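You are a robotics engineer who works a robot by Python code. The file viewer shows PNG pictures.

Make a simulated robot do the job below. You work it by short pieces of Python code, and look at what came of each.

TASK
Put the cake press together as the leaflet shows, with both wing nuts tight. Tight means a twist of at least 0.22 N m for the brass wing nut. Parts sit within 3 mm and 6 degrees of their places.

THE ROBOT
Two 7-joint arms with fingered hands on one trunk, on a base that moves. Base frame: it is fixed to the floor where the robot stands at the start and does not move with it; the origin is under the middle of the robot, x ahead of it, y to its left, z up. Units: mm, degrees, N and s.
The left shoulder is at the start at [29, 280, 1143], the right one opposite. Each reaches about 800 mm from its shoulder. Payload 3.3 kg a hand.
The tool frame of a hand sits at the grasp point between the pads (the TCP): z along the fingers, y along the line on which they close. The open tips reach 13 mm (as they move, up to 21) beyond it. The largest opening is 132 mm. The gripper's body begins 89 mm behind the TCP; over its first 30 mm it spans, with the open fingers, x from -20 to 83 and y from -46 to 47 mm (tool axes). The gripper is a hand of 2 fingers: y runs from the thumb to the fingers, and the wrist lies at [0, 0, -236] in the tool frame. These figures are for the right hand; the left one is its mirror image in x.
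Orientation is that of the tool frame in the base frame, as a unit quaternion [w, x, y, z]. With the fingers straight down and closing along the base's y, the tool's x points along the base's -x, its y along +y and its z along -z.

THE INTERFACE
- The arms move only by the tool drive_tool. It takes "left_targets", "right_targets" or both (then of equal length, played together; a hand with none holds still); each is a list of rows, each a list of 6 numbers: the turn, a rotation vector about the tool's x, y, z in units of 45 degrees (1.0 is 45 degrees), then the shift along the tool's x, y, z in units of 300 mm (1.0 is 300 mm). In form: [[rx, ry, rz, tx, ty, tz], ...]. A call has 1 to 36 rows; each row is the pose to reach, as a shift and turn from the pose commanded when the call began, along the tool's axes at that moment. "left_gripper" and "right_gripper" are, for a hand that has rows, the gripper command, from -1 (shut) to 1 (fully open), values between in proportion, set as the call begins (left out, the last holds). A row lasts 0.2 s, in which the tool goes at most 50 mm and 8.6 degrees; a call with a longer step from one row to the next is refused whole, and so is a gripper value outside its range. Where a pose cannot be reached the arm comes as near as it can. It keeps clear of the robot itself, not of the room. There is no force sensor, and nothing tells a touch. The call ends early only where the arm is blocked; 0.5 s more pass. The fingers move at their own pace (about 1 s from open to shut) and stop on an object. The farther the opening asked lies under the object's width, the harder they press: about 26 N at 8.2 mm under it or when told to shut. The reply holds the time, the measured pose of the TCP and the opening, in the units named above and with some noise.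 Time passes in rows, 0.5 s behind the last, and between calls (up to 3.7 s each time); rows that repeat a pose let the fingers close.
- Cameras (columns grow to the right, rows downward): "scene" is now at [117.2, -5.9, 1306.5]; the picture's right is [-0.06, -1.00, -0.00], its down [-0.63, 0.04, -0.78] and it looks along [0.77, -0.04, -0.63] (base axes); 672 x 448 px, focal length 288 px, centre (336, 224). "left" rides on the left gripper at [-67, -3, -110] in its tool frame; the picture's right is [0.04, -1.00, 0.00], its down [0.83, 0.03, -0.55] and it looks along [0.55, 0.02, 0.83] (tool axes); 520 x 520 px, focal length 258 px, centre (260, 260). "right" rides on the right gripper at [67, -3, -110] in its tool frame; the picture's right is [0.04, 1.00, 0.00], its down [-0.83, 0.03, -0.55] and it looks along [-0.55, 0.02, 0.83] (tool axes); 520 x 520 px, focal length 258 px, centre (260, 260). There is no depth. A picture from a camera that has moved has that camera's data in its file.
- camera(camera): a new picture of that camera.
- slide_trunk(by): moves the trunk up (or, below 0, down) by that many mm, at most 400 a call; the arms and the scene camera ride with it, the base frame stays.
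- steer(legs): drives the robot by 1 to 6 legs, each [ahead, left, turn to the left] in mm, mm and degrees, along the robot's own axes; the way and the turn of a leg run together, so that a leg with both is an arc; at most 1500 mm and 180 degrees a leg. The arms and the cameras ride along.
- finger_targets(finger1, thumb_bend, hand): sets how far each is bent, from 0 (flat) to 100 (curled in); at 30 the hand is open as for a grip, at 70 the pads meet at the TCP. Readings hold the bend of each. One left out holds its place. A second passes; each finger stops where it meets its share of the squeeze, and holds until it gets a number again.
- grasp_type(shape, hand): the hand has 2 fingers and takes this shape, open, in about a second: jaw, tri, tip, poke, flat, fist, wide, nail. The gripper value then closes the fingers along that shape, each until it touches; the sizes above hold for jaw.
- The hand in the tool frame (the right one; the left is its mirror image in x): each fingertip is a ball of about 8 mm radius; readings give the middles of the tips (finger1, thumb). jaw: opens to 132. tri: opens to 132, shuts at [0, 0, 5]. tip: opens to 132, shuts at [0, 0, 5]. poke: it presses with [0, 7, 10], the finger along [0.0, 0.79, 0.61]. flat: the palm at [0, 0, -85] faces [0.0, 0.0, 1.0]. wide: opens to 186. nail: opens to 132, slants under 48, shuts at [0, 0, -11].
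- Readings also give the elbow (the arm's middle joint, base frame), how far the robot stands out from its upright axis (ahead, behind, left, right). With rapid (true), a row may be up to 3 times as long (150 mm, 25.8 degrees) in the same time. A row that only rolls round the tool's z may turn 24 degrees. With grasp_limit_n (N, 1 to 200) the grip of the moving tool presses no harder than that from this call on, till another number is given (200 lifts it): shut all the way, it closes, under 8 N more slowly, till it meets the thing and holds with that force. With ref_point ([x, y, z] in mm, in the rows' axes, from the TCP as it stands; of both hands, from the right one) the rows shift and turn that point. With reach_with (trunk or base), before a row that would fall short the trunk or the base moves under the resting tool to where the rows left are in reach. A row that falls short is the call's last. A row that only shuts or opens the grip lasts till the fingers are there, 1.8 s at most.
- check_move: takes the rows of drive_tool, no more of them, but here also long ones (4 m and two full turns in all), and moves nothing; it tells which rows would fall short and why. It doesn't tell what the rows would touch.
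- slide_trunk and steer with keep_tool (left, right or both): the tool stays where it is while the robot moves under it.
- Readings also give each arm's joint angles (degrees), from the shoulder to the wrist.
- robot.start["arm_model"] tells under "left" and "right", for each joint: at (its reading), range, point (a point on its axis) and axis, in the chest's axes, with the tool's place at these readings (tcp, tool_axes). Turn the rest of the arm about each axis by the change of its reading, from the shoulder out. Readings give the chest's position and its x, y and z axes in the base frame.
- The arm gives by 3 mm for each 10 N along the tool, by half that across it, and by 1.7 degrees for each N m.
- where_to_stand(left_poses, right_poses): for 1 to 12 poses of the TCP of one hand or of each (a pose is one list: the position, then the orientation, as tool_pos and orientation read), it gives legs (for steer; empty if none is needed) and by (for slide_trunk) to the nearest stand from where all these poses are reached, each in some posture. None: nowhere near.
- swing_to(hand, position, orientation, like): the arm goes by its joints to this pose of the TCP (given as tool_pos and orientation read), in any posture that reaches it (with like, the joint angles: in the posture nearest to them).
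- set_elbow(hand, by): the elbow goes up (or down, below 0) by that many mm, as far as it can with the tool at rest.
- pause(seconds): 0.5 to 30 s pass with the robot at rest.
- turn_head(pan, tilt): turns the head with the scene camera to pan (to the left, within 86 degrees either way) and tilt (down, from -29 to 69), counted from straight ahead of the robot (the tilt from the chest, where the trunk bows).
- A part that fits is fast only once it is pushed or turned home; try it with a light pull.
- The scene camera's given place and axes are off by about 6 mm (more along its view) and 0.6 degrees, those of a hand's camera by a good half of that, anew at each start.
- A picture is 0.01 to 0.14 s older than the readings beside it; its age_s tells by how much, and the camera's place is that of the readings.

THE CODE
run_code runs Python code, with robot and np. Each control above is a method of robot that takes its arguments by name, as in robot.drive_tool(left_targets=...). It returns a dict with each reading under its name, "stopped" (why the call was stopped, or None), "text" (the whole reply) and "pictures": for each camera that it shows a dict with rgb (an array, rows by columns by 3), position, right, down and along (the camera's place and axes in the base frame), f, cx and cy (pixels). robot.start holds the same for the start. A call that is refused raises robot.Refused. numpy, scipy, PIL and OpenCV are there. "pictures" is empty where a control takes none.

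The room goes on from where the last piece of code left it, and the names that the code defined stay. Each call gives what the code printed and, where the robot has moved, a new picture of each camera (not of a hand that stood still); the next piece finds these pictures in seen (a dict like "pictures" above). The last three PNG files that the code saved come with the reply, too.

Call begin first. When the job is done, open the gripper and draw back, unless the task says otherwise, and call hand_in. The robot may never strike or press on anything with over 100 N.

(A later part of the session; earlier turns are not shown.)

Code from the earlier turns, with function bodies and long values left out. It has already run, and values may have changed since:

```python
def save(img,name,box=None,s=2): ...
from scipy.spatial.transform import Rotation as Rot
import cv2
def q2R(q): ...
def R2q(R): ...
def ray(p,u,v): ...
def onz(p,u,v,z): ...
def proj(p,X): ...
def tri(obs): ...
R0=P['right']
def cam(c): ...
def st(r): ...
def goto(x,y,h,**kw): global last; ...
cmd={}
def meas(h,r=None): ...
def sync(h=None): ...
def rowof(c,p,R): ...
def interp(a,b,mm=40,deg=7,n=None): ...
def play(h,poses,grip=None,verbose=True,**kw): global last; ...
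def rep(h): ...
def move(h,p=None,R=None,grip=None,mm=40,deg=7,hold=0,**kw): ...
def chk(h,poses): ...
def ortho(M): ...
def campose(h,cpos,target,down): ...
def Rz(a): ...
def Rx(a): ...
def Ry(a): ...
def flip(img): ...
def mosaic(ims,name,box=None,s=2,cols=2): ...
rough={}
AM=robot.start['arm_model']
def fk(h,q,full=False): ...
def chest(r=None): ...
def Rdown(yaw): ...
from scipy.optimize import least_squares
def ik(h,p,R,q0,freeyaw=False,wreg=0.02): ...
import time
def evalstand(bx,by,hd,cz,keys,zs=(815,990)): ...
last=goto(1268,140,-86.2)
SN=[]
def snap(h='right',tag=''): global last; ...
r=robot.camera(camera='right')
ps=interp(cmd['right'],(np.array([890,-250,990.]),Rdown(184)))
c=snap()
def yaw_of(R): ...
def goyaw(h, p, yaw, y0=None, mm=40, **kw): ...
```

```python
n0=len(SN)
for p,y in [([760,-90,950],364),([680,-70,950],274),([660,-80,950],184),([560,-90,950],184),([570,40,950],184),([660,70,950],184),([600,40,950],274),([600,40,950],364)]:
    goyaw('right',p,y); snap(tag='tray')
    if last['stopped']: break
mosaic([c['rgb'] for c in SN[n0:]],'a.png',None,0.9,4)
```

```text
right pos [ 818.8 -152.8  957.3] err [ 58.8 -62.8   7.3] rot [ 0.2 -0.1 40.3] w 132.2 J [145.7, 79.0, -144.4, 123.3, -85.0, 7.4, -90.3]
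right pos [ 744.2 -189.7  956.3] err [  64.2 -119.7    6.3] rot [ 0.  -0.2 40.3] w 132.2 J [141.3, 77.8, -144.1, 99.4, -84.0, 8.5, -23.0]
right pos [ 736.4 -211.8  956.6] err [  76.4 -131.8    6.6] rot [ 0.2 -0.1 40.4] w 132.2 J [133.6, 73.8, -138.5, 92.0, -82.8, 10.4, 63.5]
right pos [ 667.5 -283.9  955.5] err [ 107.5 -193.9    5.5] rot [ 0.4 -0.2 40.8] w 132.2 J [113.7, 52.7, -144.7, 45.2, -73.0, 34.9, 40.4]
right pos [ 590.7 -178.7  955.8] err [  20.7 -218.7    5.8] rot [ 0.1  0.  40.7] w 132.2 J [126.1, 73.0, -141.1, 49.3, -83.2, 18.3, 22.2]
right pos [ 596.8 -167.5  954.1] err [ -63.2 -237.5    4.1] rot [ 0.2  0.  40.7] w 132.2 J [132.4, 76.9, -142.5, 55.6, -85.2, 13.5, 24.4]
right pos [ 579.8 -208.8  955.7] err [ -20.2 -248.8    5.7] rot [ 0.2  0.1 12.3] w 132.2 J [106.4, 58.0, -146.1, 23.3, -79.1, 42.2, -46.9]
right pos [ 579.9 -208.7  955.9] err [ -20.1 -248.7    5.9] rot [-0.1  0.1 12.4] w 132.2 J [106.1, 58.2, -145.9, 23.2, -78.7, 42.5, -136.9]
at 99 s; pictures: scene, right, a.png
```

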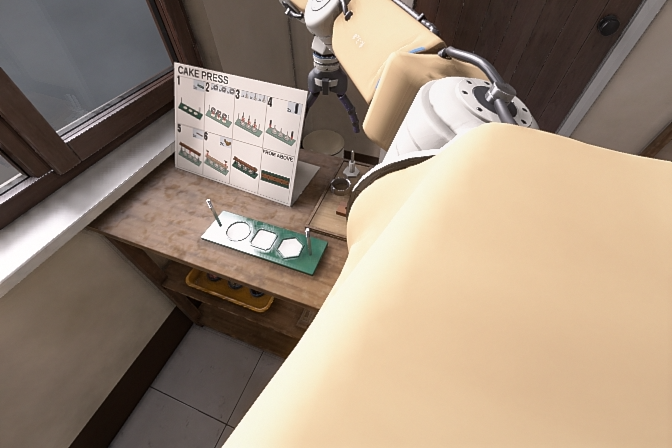

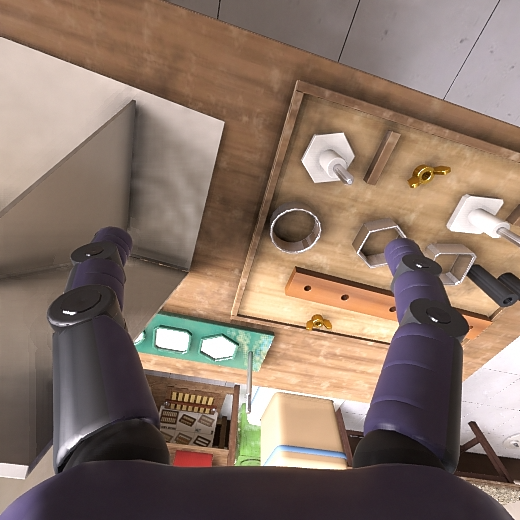

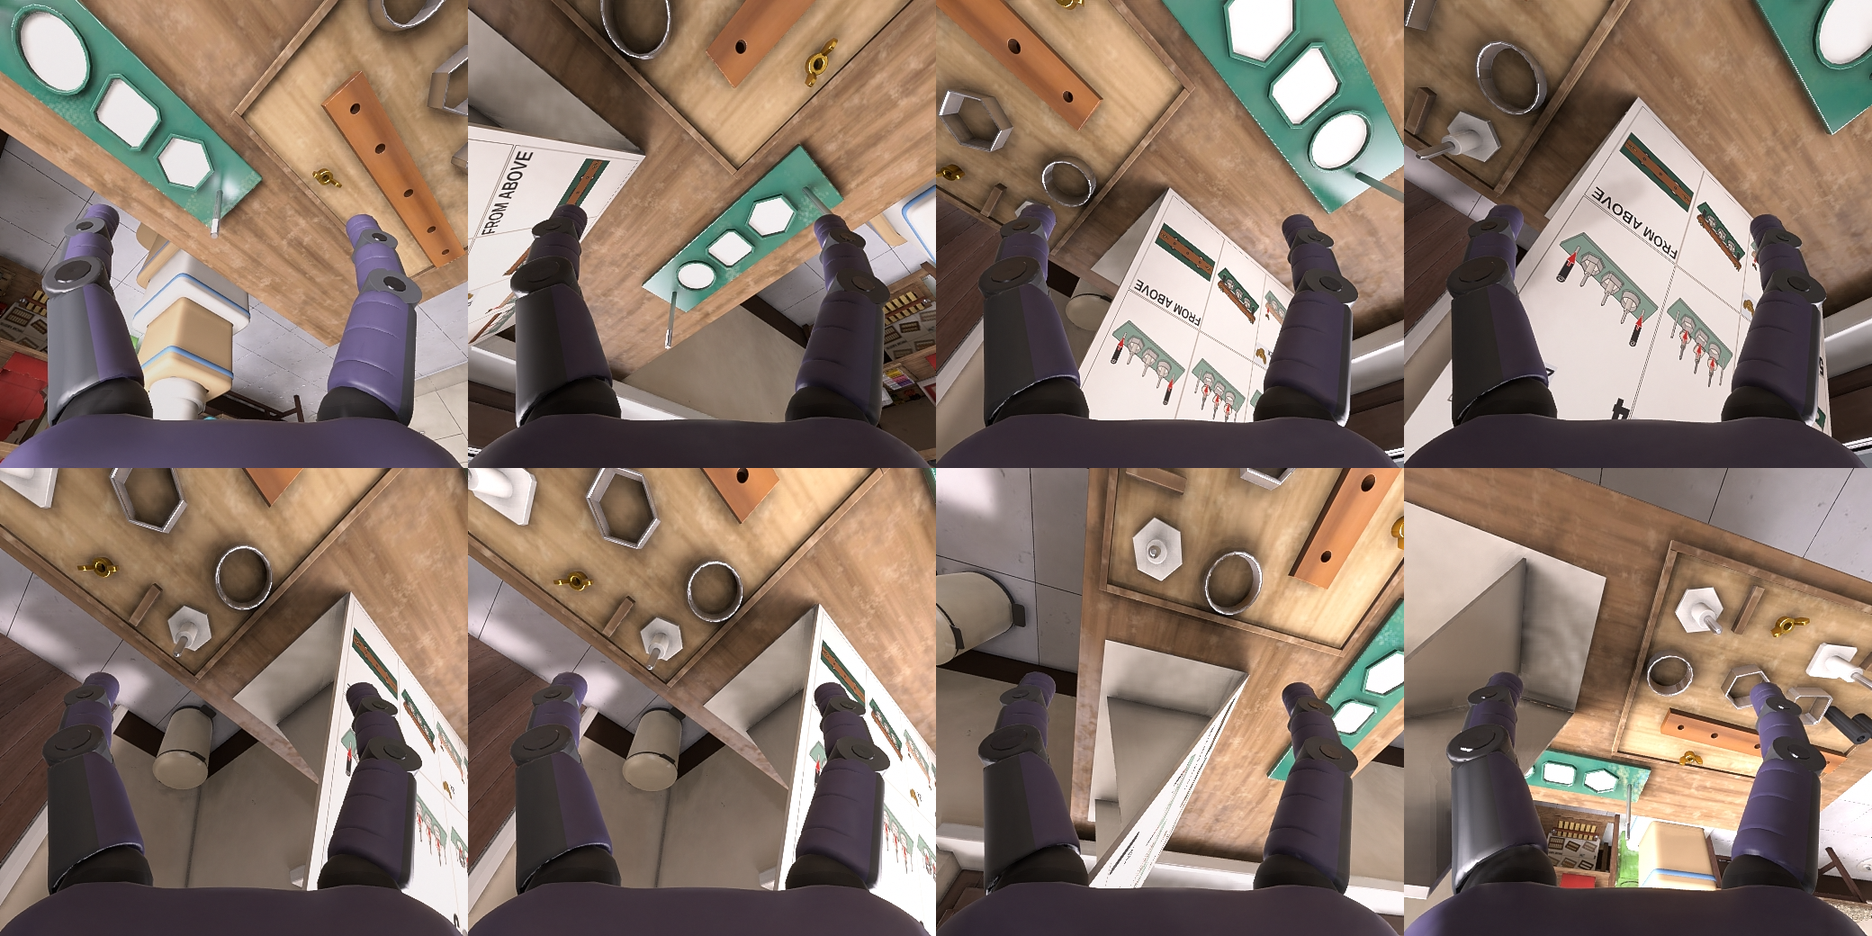

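```python
print(last['text'])
sync()
class Short(Exception): pass
def play(h,poses,grip=None,verbose=True,check=True,tol=7,**kw):
    global last
    i=0
    while i<len(poses):
        ch=poses[i:i+36]; i+=36
        rows=[rowof(cmd[h],p,R) for p,R in ch]
        if check:
            t=robot.check_move(**{h+'_targets':rows})['text']
            if not t.startswith('every row is in reach'): raise Short('check: '+t)
        a={h+'_targets':rows}
        if grip is not None: a[h+'_gripper']=float(grip)
        last=robot.drive_tool(**a,**kw)
        cmd[h]=(np.array(ch[-1][0],float),ch[-1][1])
        p,R=meas(h); e=np.linalg.norm(p-cmd[h][0]); er=np.degrees(Rot.from_matrix(R@cmd[h][1].T).magnitude())
        if last['stopped'] or e>tol or er>4 or 'short' in last['text']:
            rep(h); sync(h); raise Short(str(last['stopped'])+' | '+last['text'])
    if verbose: rep(h)
    return last
S=seen['scene']
for n,a,b in [('BR',(303,197),(292,206)),('BL',(178,166),(175,165))]:
    print(n,onz(S,*a,803),onz(S,*b,803),np.linalg.norm(onz(S,*a,803)-onz(S,*b,803)))
c=seen['right']; print('foot corners',onz(c,225,121,803),onz(c,190,272,803))
print('before',onz(R0,230,223,803),onz(R0,237,294,803),onz(R0,23,230,803))
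save(S['rgb'],'a.png',(150,30,420,290),4)
```

```text
clock: 99.1
left_tool_pos: [1417.8, -132.7, 1232.4]
left_orientation: [-0.001, 0.729, -0.685, -0.001]
left_width: 132.0
left_shape: jaw
left_bend: [30.0, 30.0]
left_fingertips: [[0.4, 74.2, 5.0], [-0.1, -74.8, 5.3]]
left_joint angles: [154.3, 12.9, -103.1, 99.7, -83.2, 60.9, 82.6]
left_elbow: [1597.2, 2.7, 1491.9]
right_tool_pos: [579.9, -208.7, 955.9]
right_orientation: [-0.001, -0.143, 0.99, -0.001]
right_width: 132.2
right_shape: jaw
right_bend: [30.0, 30.0]
right_fingertips: [[0.1, 73.5, 4.9], [0.6, -74.4, 5.1]]
right_joint angles: [106.1, 58.2, -145.9, 23.2, -78.7, 42.5, -136.9]
right_elbow: [761.0, -84.4, 1256.4]
right joints allow a turn about the tool's z of: [310.0, -40.0]
trunk travel left (down, up): [-514.0, 247.0]
robot x, y, heading: [1267.8, 139.2, -86.3]
stands out: [386.0, 296.0, 371.0, 801.0]
chest position: [1265.0, 133.1, 1234.6]
chest axes: [[0.0685, -0.9975, -0.0194], [0.9976, 0.0685, 0.0022], [-0.0009, -0.0195, 0.9998]]
head pan, tilt: [-70.1, 49.9]
BR [ 695.55  -232.253  803.   ] [ 739.012 -243.426  803.   ] 44.87580250740916
BL [ 733.278 -656.338  803.   ] [ 733.307 -668.56   803.   ] 12.221647203064398
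foot corners [ 548.791 -253.366  803.   ] [ 726.709 -252.973  803.   ]
before [ 503.596 -256.788  803.   ] [ 681.478 -245.154  803.   ] [ 534.393 -658.454  803.   ]
at 99 s; pictures: a.png
```

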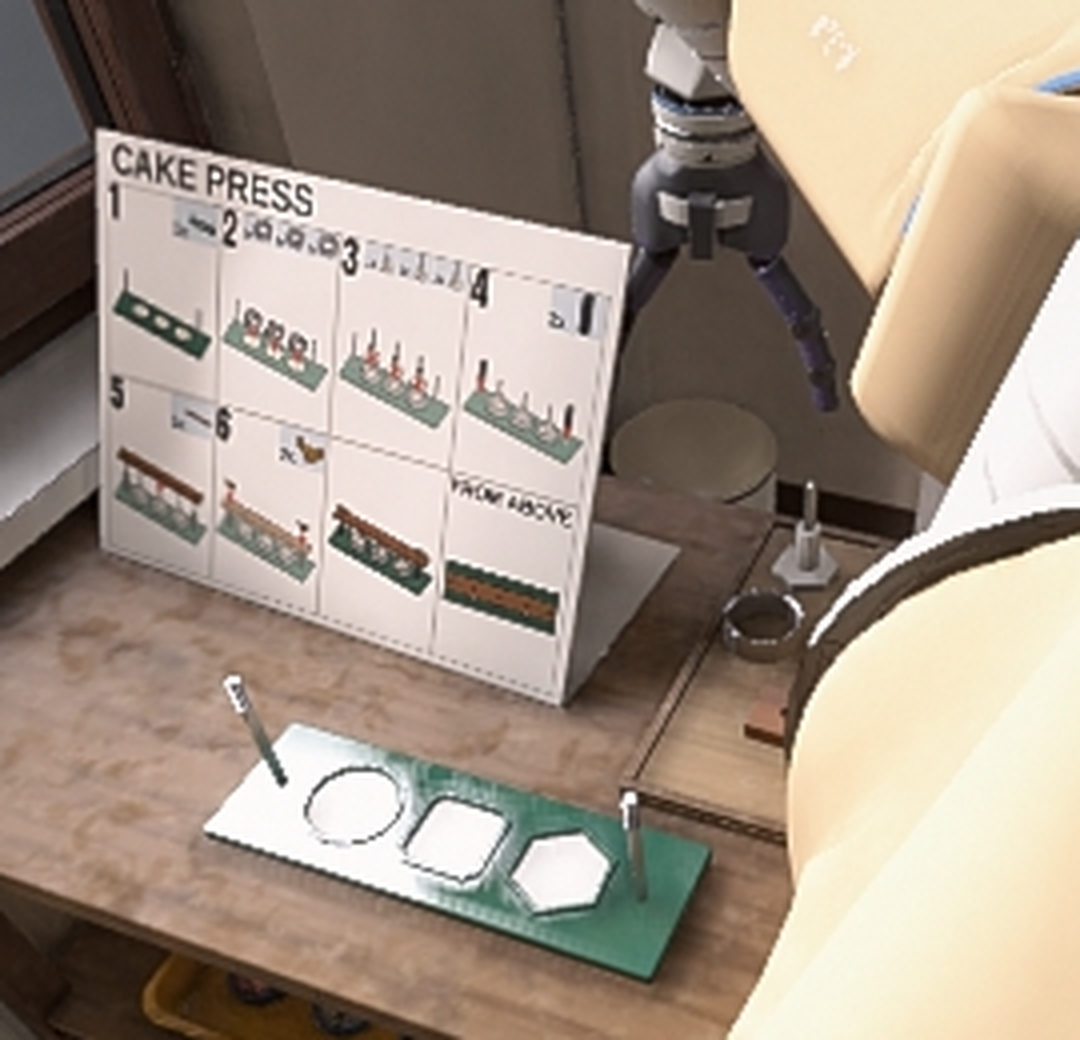

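```python
last=robot.steer(legs=[[-90,0,0]]); st(last); sync(); rep('right')
def ik_h(h,p,R,q0,j,val):
    rg=np.array(AM[h]['range'])
    def f(q):
        pp,RR=fk(h,q)
        return np.r_[pp-p,(RR[:,2]-R[:,2])*170,(q[j]-val)*3,q[6]*0.01]
    s=least_squares(f,np.clip(q0,rg[:,0]+1,rg[:,1]-1),bounds=(rg[:,0],rg[:,1]),max_nfev=40)
    return s.x,np.linalg.norm(s.fun[:7]),np.min(np.minimum(s.x-rg[:,0],rg[:,1]-s.x)[:6])
for by,cz in [(140,1300),(80,1300),(140,1350)]:
    print(by,cz)
    cR=Rz(-86.3);cp=np.array([1267,by,cz])
    for k in ['pl_hex','pl_rd','sl1','nut2','postR','postL']:
        for z in (820,950):
            t=np.r_[rough[k][:2],z];s=''
            for j5 in (-70,-50,-30):
                best=None
                for q0 in ([60,60,-90,70,j5,10,0],[10,70,-50,70,j5,10,0],[20,115,-80,70,j5,10,0]):
                    q,e,m=ik_h('right',cR.T@(t-cp),cR.T@Rdown(183),np.array(q0,float),4,j5)
                    if e<1 and (best is None or m>best[1]): best=(q,m)
                s+=' | '+(str(best[0][:6].round(0).astype(int).tolist()) if best else '-')
            print(k,z,s)
```

```text
stopped: None | t 100.6 | base [1263.7, 232.8, -86.5] | chest [1258.1, 225.5, 1234.0] | out [385.0, 292.0, 372.0, 801.0]
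right pos [ 573.1 -116.4  955.5] err [0. 0. 0.] rot [0. 0. 0.] w 132.2 J [106.1, 58.3, -145.6, 23.2, -78.8, 42.2, -136.8]
140 1300
pl_hex 820  | - | - | -
pl_hex 950  | - | - | -
pl_rd 820  | [-28, 65, 40, 11, -70, -13] | [-58, 71, 16, 44, -50, 22] | -
pl_rd 950  | [80, 117, -105, 63, -70, 15] | [58, 116, -106, 70, -50, 27] | [39, 115, -105, 75, -30, 33]
sl1 820  | [-62, 45, 54, 74, -70, -14] | [100, 125, -138, 79, -50, 1] | [83, 115, -144, 83, -30, 9]
sl1 950  | [81, 133, -103, 95, -70, 4] | [61, 130, -106, 99, -50, 12] | [42, 127, -107, 101, -30, 17]
nut2 820  | [-32, 67, 11, 100, -70, -23] | [-31, 84, -11, 103, -50, -13] | [-63, 100, 3, 104, -30, -8]
nut2 950  | [58, 103, -78, 120, -70, -4] | [12, 110, -48, 122, -50, 0] | [-12, 121, -41, 122, -30, 3]
postR 820  | [30, 68, -59, 108, -70, -27] | [75, 67, -119, 111, -50, -20] | -
postR 950  | [116, 74, -136, 130, -70, -7] | [-45, 119, 13, 130, -50, -5] | [-43, 134, -3, 131, -30, -4]
postL 820  | - | - | -
postL 950  | [93, 27, -123, 40, -70, 26] | [101, 26, -146, 53, -50, 37] | -
80 1300
pl_hex 820  | - | - | [53, 67, -124, 27, -30, 45]
pl_hex 950  | [106, 81, -138, 41, -70, 25] | [-44, 104, -6, 54, -50, 36] | [-41, 109, -25, 60, -30, 41]
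pl_rd 820  | - | - | -
pl_rd 950  | [82, 123, -108, 60, -70, 16] | [64, 121, -114, 68, -50, 28] | [49, 120, -117, 73, -30, 34]
sl1 820  | [115, 141, -121, 70, -70, -13] | [99, 132, -136, 76, -50, 3] | [85, 123, -147, 80, -30, 11]
sl1 950  | [82, 141, -105, 92, -70, 5] | [66, 137, -112, 96, -50, 14] | [50, 133, -117, 98, -30, 19]
nut2 820  | [-51, 58, 29, 107, -70, -26] | - | [32, 95, -93, 111, -30, -14]
nut2 950  | [73, 114, -94, 128, -70, -6] | [37, 116, -76, 129, -50, -4] | [8, 121, -64, 129, -30, -3]
postR 820  | [1, 70, -35, 119, -70, -33] | [58, 76, -107, 121, -50, -29] | -
postR 950  | [-40, 100, 18, 142, -70, -13] | [-33, 114, -2, 142, -50, -14] | [-37, 129, -12, 142, -30, -14]
postL 820  | [65, 36, -83, 46, -70, -9] | [80, 35, -126, 57, -50, 14] | -
postL 950  | [97, 44, -117, 74, -70, 11] | [109, 37, -145, 80, -50, 22] | -
140 1350
pl_hex 820  | - | - | -
pl_hex 950  | - | - | -
pl_rd 820  | - | - | [-27, 70, -37, 32, -30, 35]
pl_rd 950  | [100, 115, -120, 54, -70, 9] | [76, 112, -122, 64, -50, 23] | [54, 109, -120, 69, -30, 30]
sl1 820  | [-45, 40, 55, 59, -70, -26] | [-63, 54, 30, 67, -50, -1] | -
sl1 950  | [94, 132, -113, 89, -70, -3] | [74, 127, -117, 93, -50, 7] | [54, 121, -118, 96, -30, 13]
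nut2 820  | [-23, 55, 9, 88, -70, -31] | [-15, 74, -25, 92, -50, -17] | [59, 80, -120, 94, -30, -9]
nut2 950  | [103, 101, -126, 114, -70, -11] | [16, 101, -55, 116, -50, -6] | [-22, 112, -35, 117, -30, -3]
postR 820  | [11, 57, -37, 97, -70, -35] | [48, 65, -94, 100, -50, -23] | [79, 55, -143, 102, -30, -16]
postR 950  | [81, 75, -106, 123, -70, -15] | - | [-57, 130, 5, 125, -30, -10]
postL 820  | - | - | -
postL 950  | [81, 18, -122, 16, -70, 30] | [91, 24, -141, 44, -50, 35] | -
at 101 s; pictures: scene, right, left
```

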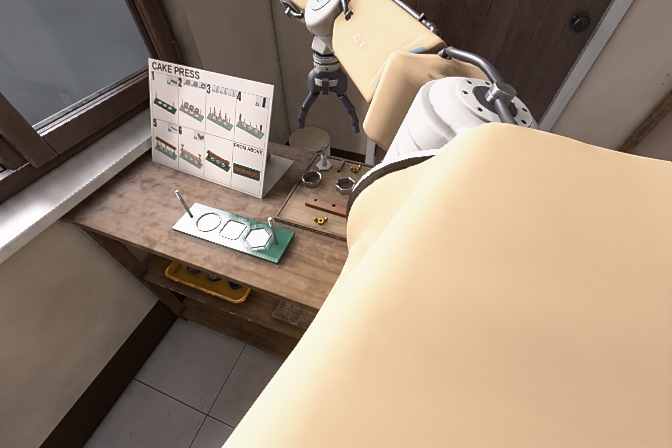

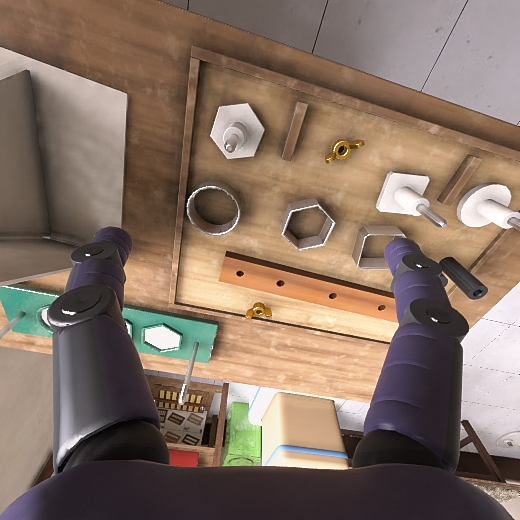

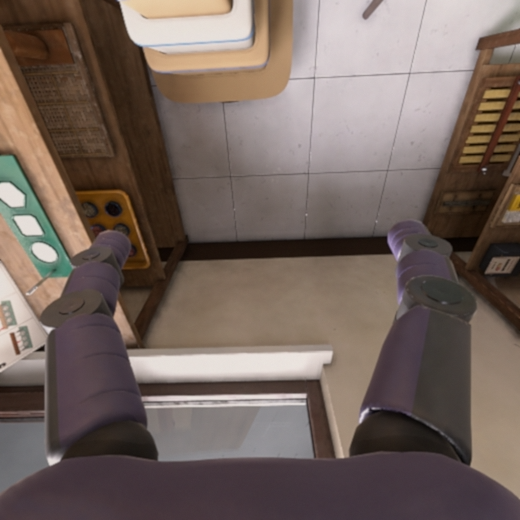

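```python
c=snap(tag='tray2')
CAL={'right':np.zeros(8),'left':np.zeros(8),'scene':np.zeros(8)}
def camT(c,cal=None):
    cal=CAL[c['h']] if cal is None else cal
    Rc=ortho(np.stack([c['right'],c['down'],c['along']],1))
    return np.array(c['position'],float)+Rc@cal[:3],Rc@Rot.from_rotvec(np.radians(cal[3:6])).as_matrix(),c['f']*(1+cal[6]/100),cal[7]/100
def cproj(c,X,cal=None):
    o,Rc,f,k=camT(c,cal);d=(np.asarray(X,float)-o)@Rc;xy=d[...,:2]/d[...,2:3]
    xy=xy*(1+k*(xy**2).sum(-1,keepdims=True))
    return xy*f+np.array([c['cx']-0.5,c['cy']-0.5])
def cray(c,uv,cal=None):
    o,Rc,f,k=camT(c,cal);xd=(np.asarray(uv,float)-np.array([c['cx']-0.5,c['cy']-0.5]))/f;xy=xd.copy()
    for _ in range(4): xy=xd/(1+k*(xy**2).sum(-1,keepdims=True))
    d=np.concatenate([xy,np.ones(xy.shape[:-1]+(1,))],-1)@Rc.T
    return o,d/np.linalg.norm(d,axis=-1,keepdims=True)
def cz(c,uv,z,cal=None):
    o,d=cray(c,uv,cal);return o+d*((z-o[2])/d[...,2:3])
def ctri(obs):
    A=np.zeros((3,3));b=np.zeros(3);rs=[]
    for c,uv in obs:
        o,d=cray(c,uv);M=np.eye(3)-np.outer(d,d);A+=M;b+=M@o;rs.append((o,M))
    X=np.linalg.solve(A,b)
    return X,[round(float(np.linalg.norm(M@(X-o))),2) for o,M in rs]
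# orthoimage: up in the picture = -x (away from the table front), right = +y
def orth(c,x0,x1,y0,y1,z,res=0.5,img=None):
    xs=np.arange(x0,x1,res);ys=np.arange(y0,y1,res)
    X=np.stack(np.broadcast_arrays(xs[:,None],ys[None,:],z),-1).astype(float)
    uv=cproj(c,X).astype(np.float32)
    o,Rc,_,_=camT(c);uv[((X-o)@Rc[:,2])<20]=-10
    return cv2.remap(c['rgb'] if img is None else img,uv[...,0],uv[...,1],cv2.INTER_CUBIC)
mask=np.full((520,520),255,np.uint8)
cv2.fillPoly(mask,[np.array([[95,220],[140,220],[140,320],[180,455],[345,455],[380,330],[378,230],[425,230],[478,310],[475,460],[520,490],[520,520],[0,520],[0,480],[45,465],[40,300]])],0)
mask[:4]=0;mask[:,:4]=0;mask[:,-4:]=0
sift=cv2.SIFT_create(contrastThreshold=0.01);clahe=cv2.createCLAHE(3,(16,16))
FE=[]
box=(470,1010,-480,260);res=0.7
for c in SN:
    g=cv2.cvtColor(orth(c,*box,805,res),cv2.COLOR_RGB2GRAY);m=orth(c,*box,805,res,img=mask)
    kp,de=sift.detectAndCompute(clahe.apply(g),cv2.erode((m>250).astype(np.uint8),np.ones((11,11))))
    xy=np.array([[box[0]+k.pt[1]*res,box[2]+k.pt[0]*res,805] for k in kp])
    ok=~((xy[:,0]<745)&(xy[:,1]<-225))&(np.linalg.norm(xy-c['position'],axis=1)<420)
    FE.append((xy[ok],de[ok],cproj(c,xy[ok])))
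bf=cv2.BFMatcher();M=[]
for i in range(len(SN)):
    for j in range(i+1,len(SN)):
        ms=[a for a,b in bf.knnMatch(FE[i][1],FE[j][1],k=2) if a.distance<0.72*b.distance and np.linalg.norm(FE[i][0][a.queryIdx]-FE[j][0][a.trainIdx])<15]
        if len(ms)>=6: M.append((i,j,np.array([FE[i][2][a.queryIdx] for a in ms]),np.array([FE[j][2][a.trainIdx] for a in ms])))
print(len(M),sum(len(m[2]) for m in M))
def resid(cal,M=None,det=False):
    out=[];P_=[]
    for i,j,a,b in M:
        o1,d1=cray(SN[i],a,cal);o2,d2=cray(SN[j],b,cal)
        bl=o2-o1
        n=np.cross(d1,d2);n1=np.cross(bl,d1);n2=np.cross(bl,d2)
        e=(n@bl)/np.sqrt((n1**2).sum(1)+(n2**2).sum(1))*258
        out.append(e)
        if det:
            t=(np.cross(bl,d2)*n).sum(1)/(n*n).sum(1);P_.append(o1+d1*t[:,None])
    return (out,P_) if det else np.concatenate(out)
M2=[m for m in M if np.linalg.norm(SN[m[0]]['position']-SN[m[1]]['position'])>30]
print(np.median(np.abs(resid(np.zeros(8),M2))))
for nfree in (6,8):
    s=least_squares(lambda x:np.r_[resid(np.r_[x,np.zeros(8-nfree)],M2),x[:3]*0.1],np.zeros(nfree),loss='cauchy',f_scale=0.4)
    print(s.x,np.median(np.abs(s.fun)),np.sqrt(np.diag(np.linalg.inv(s.jac.T@s.jac)))*0.4)
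```

```text
97 25925
0.6066893426440672
[ -0.352 -26.465  33.999  -0.299  -0.084   0.012] 0.39471395089332795 [0.057 1.945 2.958 0.014 0.009 0.007]
[ -0.262 -31.223  42.26   -0.38   -0.097   0.012  -0.293  -0.632] 0.3962872684689966 [0.056 1.929 2.987 0.015 0.009 0.007 0.082 0.038]
at 101 s; pictures: none, as the robot has not moved
```

```python
last=robot.slide_trunk(by=70); st(last)
last=robot.steer(legs=[[-190,0,0]]); st(last); sync(); rep('right')
cp,cR=chest()
tgt=np.array([590,300,1030.])
q,e,m=ik('right',cR.T@(tgt-cp),cR.T@Rdown(274),np.array([30,120,-90,80,-45,30,0.]));print(q,e,m)
last=robot.swing_to(hand='right',position=tgt.tolist(),orientation=R2q(Rdown(274)),like=q.tolist()); st(last); sync(); rep('right'); print(last['right_elbow'])
```

```text
stopped: None | t 102.0 | base [1263.7, 232.5, -86.5] | chest [1259.0, 224.1, 1304.2] | out [386.0, 293.0, 371.0, 800.0]
stopped: None | t 104.1 | base [1250.1, 420.9, -86.0] | chest [1246.0, 414.8, 1303.3] | out [386.0, 306.0, 371.0, 801.0]
right pos [ 560.1   70.8 1026.1] err [0. 0. 0.] rot [0. 0. 0.] w 132.2 J [104.3, 57.3, -146.4, 21.6, -78.7, 44.1, -137.1]
[ 29.854 127.447 -73.611 101.735 -47.071  24.208 -10.596] 0.0009766817503317653 19.552534932372964
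stopped: None | t 108.8 | base [1250.1, 420.7, -86.0] | chest [1246.2, 418.0, 1303.0] | out [324.0, 306.0, 370.0, 750.0]
right pos [ 589.9  300.1 1030. ] err [0. 0. 0.] rot [0. 0. 0.] w 132.2 J [30.1, 127.9, -74.0, 102.0, -46.7, 24.4, -10.7]
[718.5, 431.5, 1443.5]
at 109 s; pictures: scene, right, left
```

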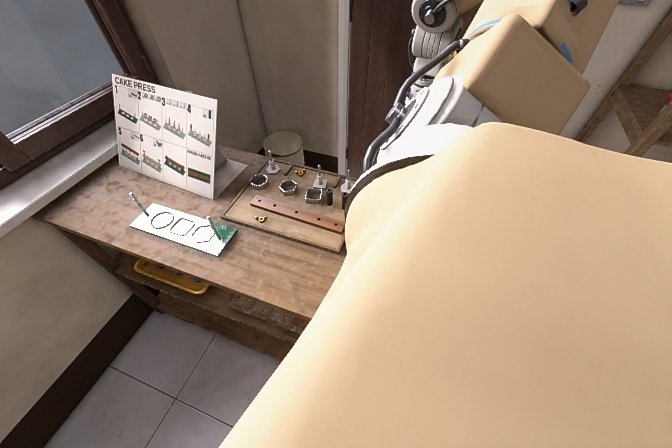

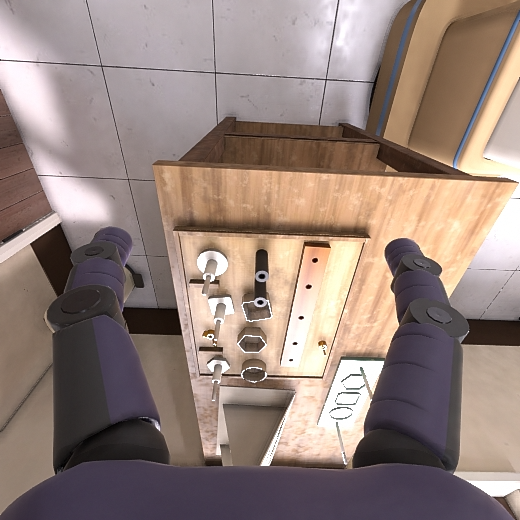

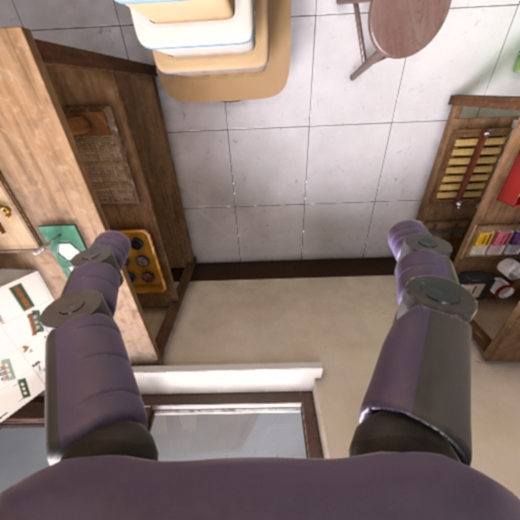

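```python
def stand(y,off=0,**kw):
    global last
    bx,by,bh=last['robot x, y, heading']; x=1267+(140-y)*np.tan(np.radians(3.8))+off
    c,s=np.cos(np.radians(bh)),np.sin(np.radians(bh));dx,dy=x-bx,y-by;dh=-86.2-bh
    last=robot.steer(legs=[[float(c*dx+s*dy),float(-s*dx+c*dy),float(dh) if abs(dh)>0.5 else 0]],**kw); st(last); sync()
    if last['stopped']: raise Short(last['stopped'])
def trunk(z,**kw):
    global last
    last=robot.slide_trunk(by=float(z-last['chest position'][2]),**kw); st(last); sync()
    if last['stopped']: raise Short(last['stopped'])
stand(110); trunk(1230); rep('right')
n0=len(SN)
for p,y in [([570,-90,945],274),([570,-90,945],184),([570,40,945],184),([600,90,945],274),([610,60,945],364),([610,-60,945],364),([680,-60,945],274),([680,60,945],184)]:
    goyaw('right',p,y); snap(tag='tray')
mosaic([c['rgb'] for c in SN[n0:]],'a.png',None,0.9,4)
```

```text
stopped: None | t 111.5 | base [1268.7, 104.5, -86.3] | chest [1263.9, 108.6, 1302.6] | out [322.0, 306.0, 370.0, 749.0]
stopped: None | t 113.0 | base [1268.7, 104.9, -86.3] | chest [1264.0, 103.6, 1233.7] | out [323.0, 306.0, 372.0, 750.0]
right pos [608.   -7.5 957.3] err [0. 0. 0.] rot [0. 0. 0.] w 132.2 J [26.7, 128.6, -74.7, 102.6, -42.0, 25.0, -9.1]
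right pos [570.5 -91.3 944.8] err [ 0.5 -1.3 -0.2] rot [ 0.2  0.1 -0.2] w 132.2 J [8.3, 115.1, -51.3, 81.2, -50.5, 30.6, -11.0]
right pos [570.1 -91.6 944.8] err [ 0.1 -1.6 -0.2] rot [-0.1 -0.   0. ] w 132.2 J [26.7, 107.9, -51.6, 75.7, -69.6, 21.6, 67.9]
right pos [571.2  39.7 945.1] err [ 1.2 -0.3  0.1] rot [-0.2 -0.   0. ] w 132.2 J [44.3, 125.8, -85.5, 90.8, -53.1, 24.7, 64.2]
right pos [600.2  89.3 945.6] err [ 0.2 -0.7  0.6] rot [-0.1 -0.1 -0. ] w 132.2 J [32.0, 134.4, -96.6, 102.7, -29.3, 26.1, -19.2]
right pos [609.7  59.3 943.8] err [-0.3 -0.7 -1.2] rot [-0.1  0.1  0.1] w 132.2 J [15.1, 133.8, -92.3, 106.7, -13.8, 25.9, -98.2]
right pos [611.4 -61.3 944.6] err [ 1.4 -1.3 -0.4] rot [ 0.2  0.  -0.1] w 132.3 J [2.6, 127.9, -64.0, 100.5, -25.0, 28.3, -85.9]
right pos [680.3 -60.6 945.2] err [ 0.3 -0.6  0.2] rot [-0.4  0.2 -0.4] w 132.3 J [20.1, 127.7, -61.7, 117.9, -41.6, 15.7, 8.5]
right pos [679.6  58.9 944.4] err [-0.4 -1.1 -0.6] rot [-0.2 -0.2 -0.1] w 132.3 J [38.9, 140.2, -89.0, 123.8, -39.6, 13.3, 80.2]
at 131 s; pictures: scene, right, left, a.png
```

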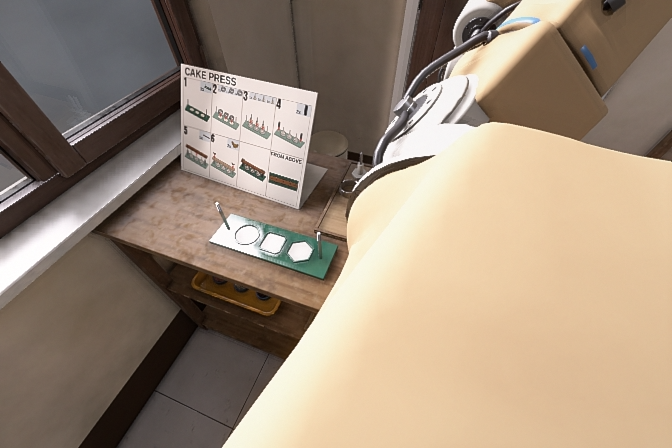

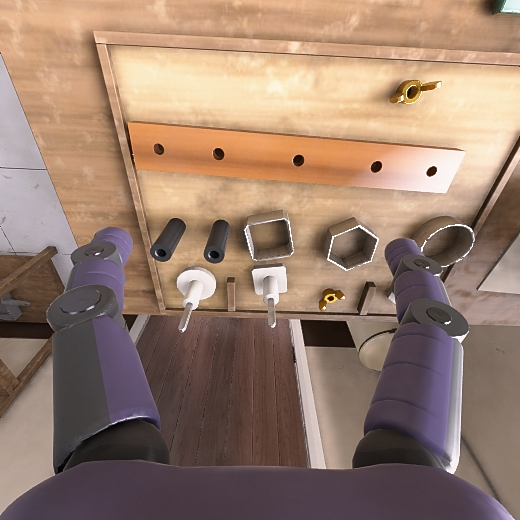

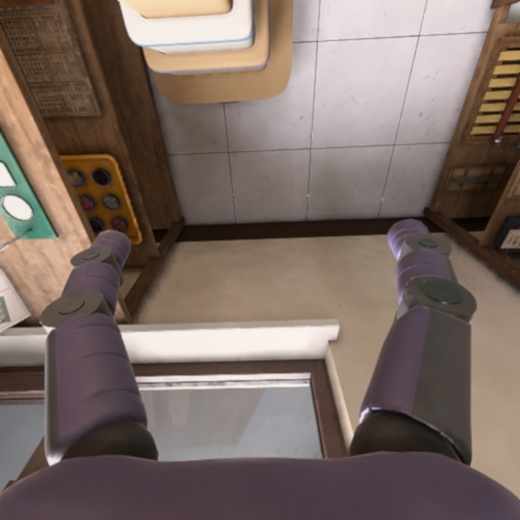

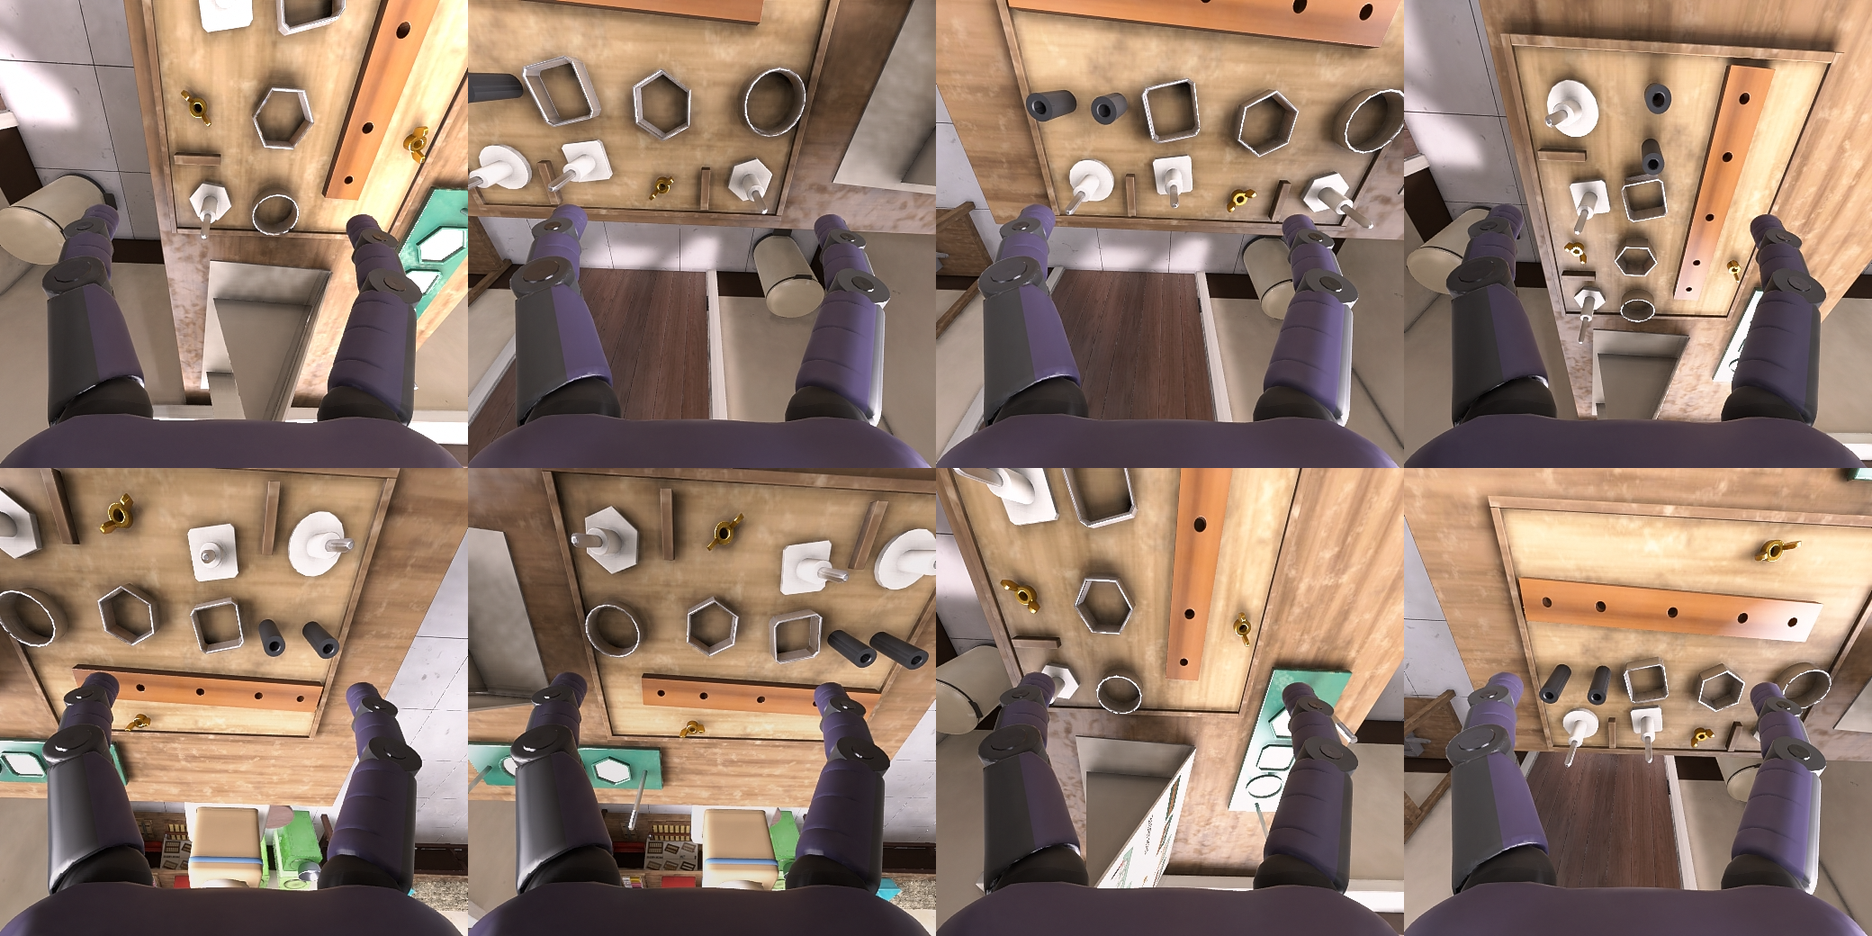

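```python
n1=len(SN)
for p,R in [([680,30,950],Rdown(184)@Ry(30)),([620,0,960],Rdown(184)@Ry(-20)),([640,-20,965],Rdown(220)@Rx(22)),([640,-20,965],Rdown(220)@Rx(-22)),([640,-30,950],Rdown(274)@Ry(28)),([640,-30,950],Rdown(274))]:
    try:
        move('right',p,R); snap(tag='tilt')
    except Short as e: print('skip',str(e)[:300]); 
def feats(c):
    g=cv2.cvtColor(orth(c,*box,805,res),cv2.COLOR_RGB2GRAY);m=orth(c,*box,805,res,img=mask)
    kp,de=sift.detectAndCompute(clahe.apply(g),cv2.erode((m>250).astype(np.uint8),np.ones((11,11))))
    xy=np.array([[box[0]+k.pt[1]*res,box[2]+k.pt[0]*res,805] for k in kp])
    ok=~((xy[:,0]<745)&(xy[:,1]<-225))&(np.linalg.norm(xy-c['position'],axis=1)<400)
    return (xy[ok],de[ok],cproj(c,xy[ok]))
FE=[feats(c) for c in SN]
M=[];rng=np.random.default_rng(0)
for i in range(len(SN)):
    for j in range(i+1,len(SN)):
        ms=[a for a,b in bf.knnMatch(FE[i][1],FE[j][1],k=2) if a.distance<0.68*b.distance and np.linalg.norm(FE[i][0][a.queryIdx]-FE[j][0][a.trainIdx])<15]
        ms=sorted(ms,key=lambda a:a.distance)[:120]
        if len(ms)>=15 and np.linalg.norm(SN[i]['position']-SN[j]['position'])>30: M.append((i,j,np.array([FE[i][2][a.queryIdx] for a in ms]),np.array([FE[j][2][a.trainIdx] for a in ms])))
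print(len(SN),len(M),sum(len(m[2]) for m in M))
for name,sel in [('press stand',lambda m:m[1]<16),('tray stand',lambda m:m[0]>=17),('all',lambda m:True)]:
    MM=[m for m in M if sel(m)]
    s=least_squares(lambda x:np.r_[resid(np.r_[x,0,0],MM),x[:3]*0.3],np.zeros(6),loss='cauchy',f_scale=0.4)
    print(name,len(MM),s.x,np.median(np.abs(s.fun)))
mosaic([c['rgb'] for c in SN[n1:]],'a.png',None,1,3)
```

```text
right pos [679.   29.5 951.3] err [-1.  -0.5  1.3] rot [-0.3 -0.1 -0.3] w 132.3 J [23.7, 119.7, -82.1, 86.5, -48.0, 58.5, 65.8]
right pos [618.5  -0.5 960.1] err [-1.5 -0.5  0.1] rot [-0.2 -0.1 -0. ] w 132.3 J [34.4, 134.6, -76.7, 127.3, -43.8, -9.1, 92.2]
right pos [639.3 -20.6 964.8] err [-0.7 -0.6 -0.2] rot [ 0.1 -0.2 -0.2] w 132.3 J [8.4, 123.8, -45.0, 116.5, -65.3, 7.8, 66.6]
right pos [640.  -20.7 963.6] err [ 0.  -0.7 -1.4] rot [-0.3 -0.2  0.1] w 132.3 J [44.7, 131.0, -89.3, 97.3, -35.0, 42.4, 37.0]
right pos [640.3 -31.  949.5] err [ 0.3 -1.  -0.5] rot [0.1 0.1 0.1] w 132.3 J [-26.4, 126.9, -32.7, 96.0, -54.4, 33.3, 5.6]
right pos [640.2 -31.1 950. ] err [ 0.2 -1.1  0. ] rot [-0.1 -0.1  0.3] w 132.3 J [15.7, 130.8, -70.1, 110.4, -31.8, 22.5, 1.0]
31 279 23889
press stand 79 [ -0.436 -13.612  14.899  -0.243  -0.036  -0.042] 0.39004040281504904
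tray stand 89 [-0.868 -1.217 -1.653 -0.171  0.036 -0.042] 0.35160825521956235
all 279 [-0.293 -1.251 -1.926 -0.149 -0.032 -0.096] 0.3884490827416177
at 142 s; pictures: scene, right, a.png
```

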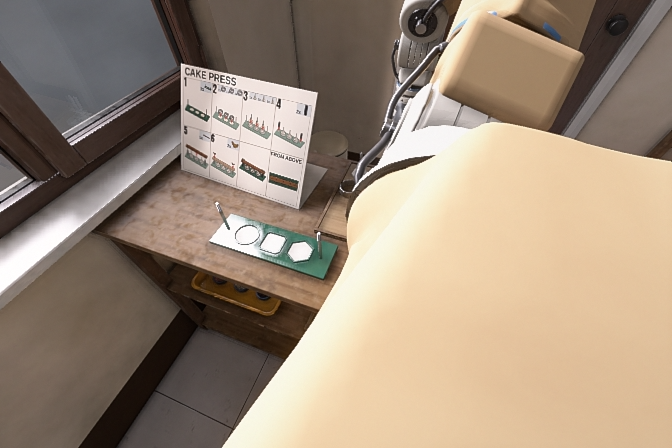

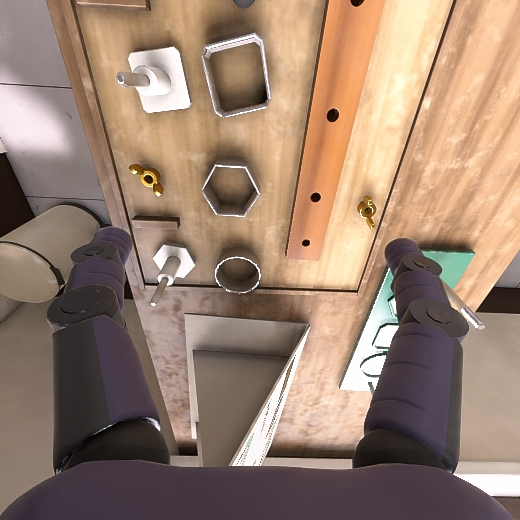

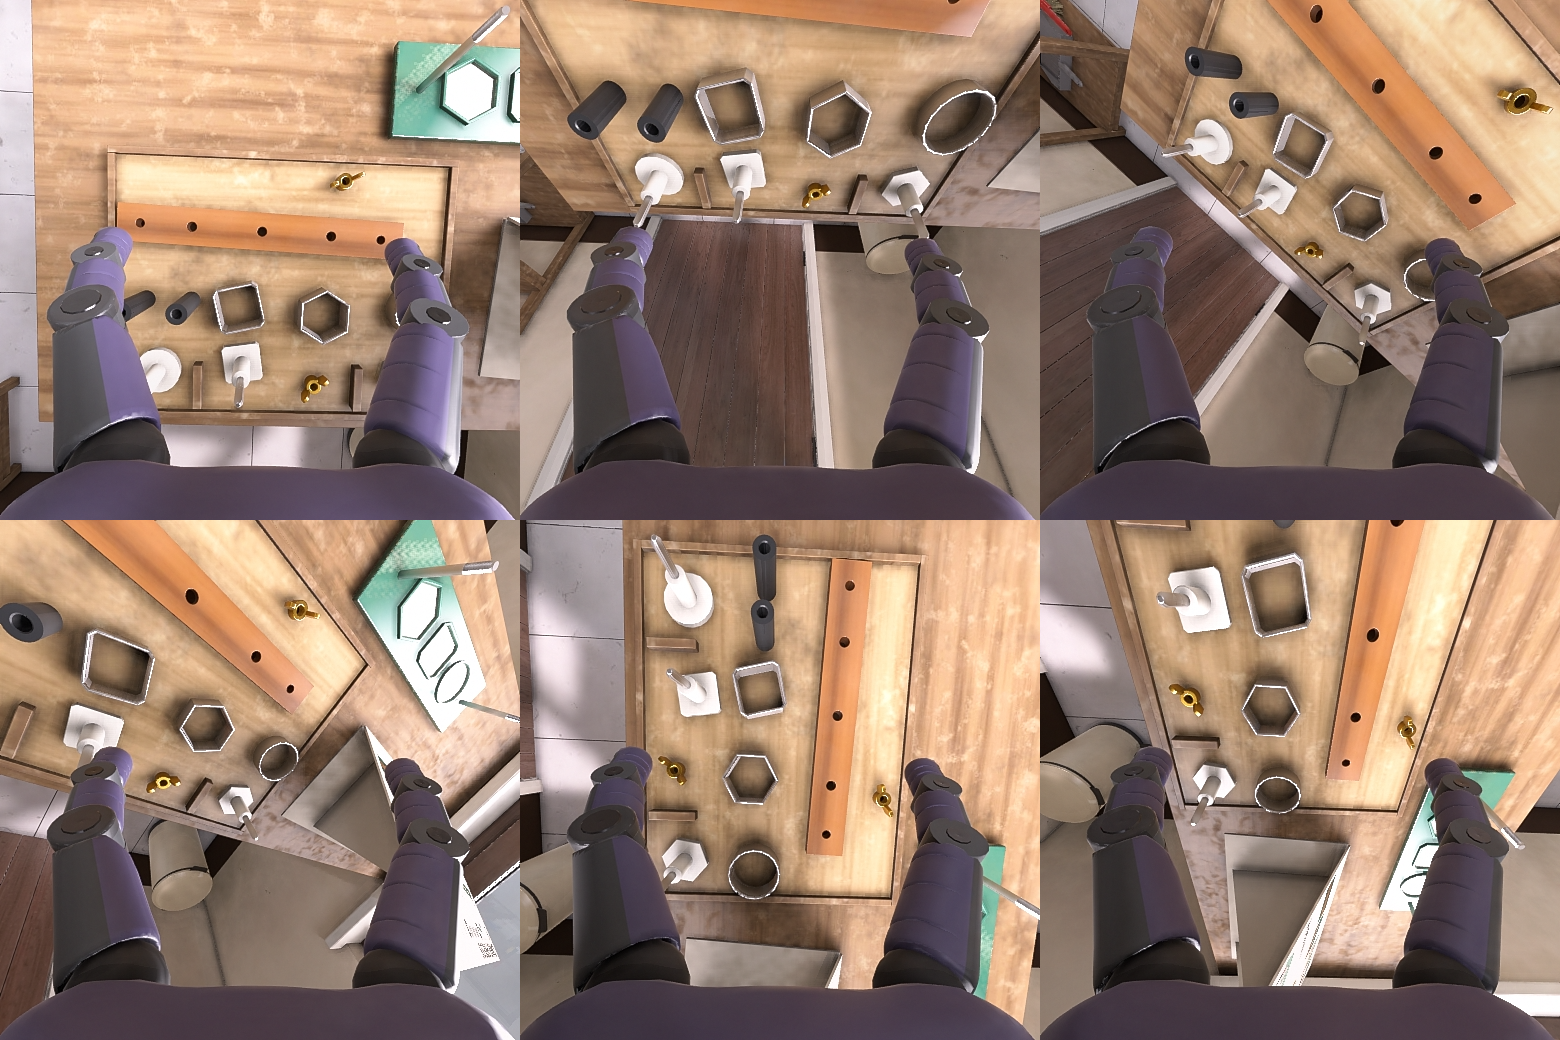

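```python
from scipy.sparse import lil_matrix
N=len(SN)
def bundle(M,N,free=8):
    def f(x):
        out=[]
        cal=x[:8];d=x[8:].reshape(N,6)
        cs=[cal+np.r_[d[i],0,0] for i in range(N)]
        for i,j,a,b in M:
            o1,d1=cray(SN[i],a,cs[i]);o2,d2=cray(SN[j],b,cs[j]);bl=o2-o1
            n=np.cross(d1,d2);n1=np.cross(bl,d1);n2=np.cross(bl,d2)
            e=(n@bl)/np.sqrt((n1**2).sum(1)+(n2**2).sum(1))*258
            out.append(np.sign(e)*np.sqrt(np.log1p((e/0.3)**2))*0.5)
        return np.concatenate(out+[(d/np.array([.4,.4,.4,.1,.1,.1])).ravel(),cal/np.array([4,4,4,.5,.5,.5,1 if free>6 else .001,1 if free>6 else .001])])
    nr=sum(len(m[2]) for m in M)
    Sp=lil_matrix((nr+6*N+8,8+6*N),dtype=int);k=0
    for i,j,a,b in M:
        Sp[k:k+len(a),:8]=1;Sp[k:k+len(a),8+6*i:14+6*i]=1;Sp[k:k+len(a),8+6*j:14+6*j]=1;k+=len(a)
    for t in range(6*N): Sp[k+t,8+t]=1
    for t in range(8): Sp[k+6*N+t,t]=1
    x=np.r_[-0.3,-1.2,-1.9,-.15,-.03,-.1,0,0,np.zeros(6*N)]
    from scipy.optimize._numdiff import approx_derivative,group_columns
    g=group_columns(Sp)
    for it in range(8):
        r=f(x);J=approx_derivative(f,x,method='2-point',abs_step=1e-4,sparsity=(Sp,g),f0=r)
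        H=(J.T@J).toarray();x=x-np.linalg.solve(H,J.T@r)
    print('cal',x[:8],'sd',np.sqrt(np.diag(np.linalg.inv(H)))[:8],'med',np.median(np.abs(r[:nr]))*0.6)
    return x
t0=time.time()
Ms=[(i,j,a[:50],b[:50]) for i,j,a,b in M]
x8=bundle(Ms,N,8);print(time.time()-t0)
x6=bundle(Ms,N,6)
print(x8[8:].reshape(N,6).std(0),x6[8:].reshape(N,6).std(0))
print(x8[8:].reshape(N,6).round(2))
```

```text
cal [-0.46  -1.584 -1.488 -0.185 -0.007 -0.049  0.014  0.026] sd [0.124 0.32  0.574 0.032 0.03  0.036 0.107 0.047] med 0.08273476684582065
75.1273741722107
cal [-0.453 -1.606 -1.437 -0.19  -0.008 -0.05  -0.     0.   ] sd [0.123 0.316 0.487 0.03  0.03  0.036 0.001 0.001] med 0.08252687704944288
[0.305 0.278 0.448 0.061 0.065 0.046] [0.306 0.278 0.448 0.061 0.065 0.046]
[[-0.21  0.52 -0.77 -0.07 -0.02 -0.07]
 [-0.25 -0.13  0.83  0.   -0.07  0.09]
 [ 0.06  0.01  0.02 -0.04 -0.01  0.09]
 [ 0.23  0.22 -0.33 -0.02  0.05  0.02]
 [ 0.34  0.32  0.27 -0.1   0.1  -0.04]
 [-0.33 -0.36  0.65  0.04 -0.1  -0.01]
 [-0.13 -0.05 -0.24  0.06 -0.03 -0.02]
 [ 0.02  0.1   0.76 -0.04  0.03 -0.05]
 [-0.49 -0.58 -0.58  0.13 -0.12  0.03]
 [-0.05  0.08 -0.58  0.02  0.06 -0.03]
 [-0.46  0.11  0.92 -0.09 -0.04 -0.05]
 [ 0.1   0.12 -0.58  0.07  0.    0.03]
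 [ 0.66 -0.38  0.11  0.08  0.2  -0.01]
 [ 0.   -0.68  0.31  0.11 -0.02 -0.  ]
 [ 0.53 -0.18  0.43  0.03  0.05  0.04]
 [ 0.02 -0.14 -0.18  0.07 -0.02 -0.02]
 [ 0.23 -0.24  0.26  0.06  0.06 -0.02]
 [-0.33  0.07 -0.49 -0.03 -0.06  0.02]
 [-0.23  0.21  0.09 -0.06 -0.01 -0.09]
 [-0.23  0.14  0.17 -0.02  0.01 -0.04]
 [ 0.55  0.08  0.33 -0.03  0.04  0.03]
 [-0.19 -0.29 -0.31  0.03 -0.13  0.08]
 [-0.11  0.21 -0.08 -0.06 -0.03 -0.02]
 [ 0.41 -0.07 -0.18  0.01  0.03  0.04]
 [-0.47  0.2   0.   -0.05 -0.01 -0.03]
 [ 0.24 -0.33  0.54  0.06 -0.01  0.03]
 [ 0.17  0.45  0.19 -0.11  0.01  0.01]
 [ 0.31  0.16 -0.37 -0.03  0.02  0.  ]
 [-0.    0.26 -0.44  0.   -0.01 -0.05]
 [-0.06  0.26 -0.42 -0.04  0.09  0.07]
 [-0.31 -0.1  -0.35  0.03 -0.05 -0.04]]
at 142 s; pictures: none, as the robot has not moved
```

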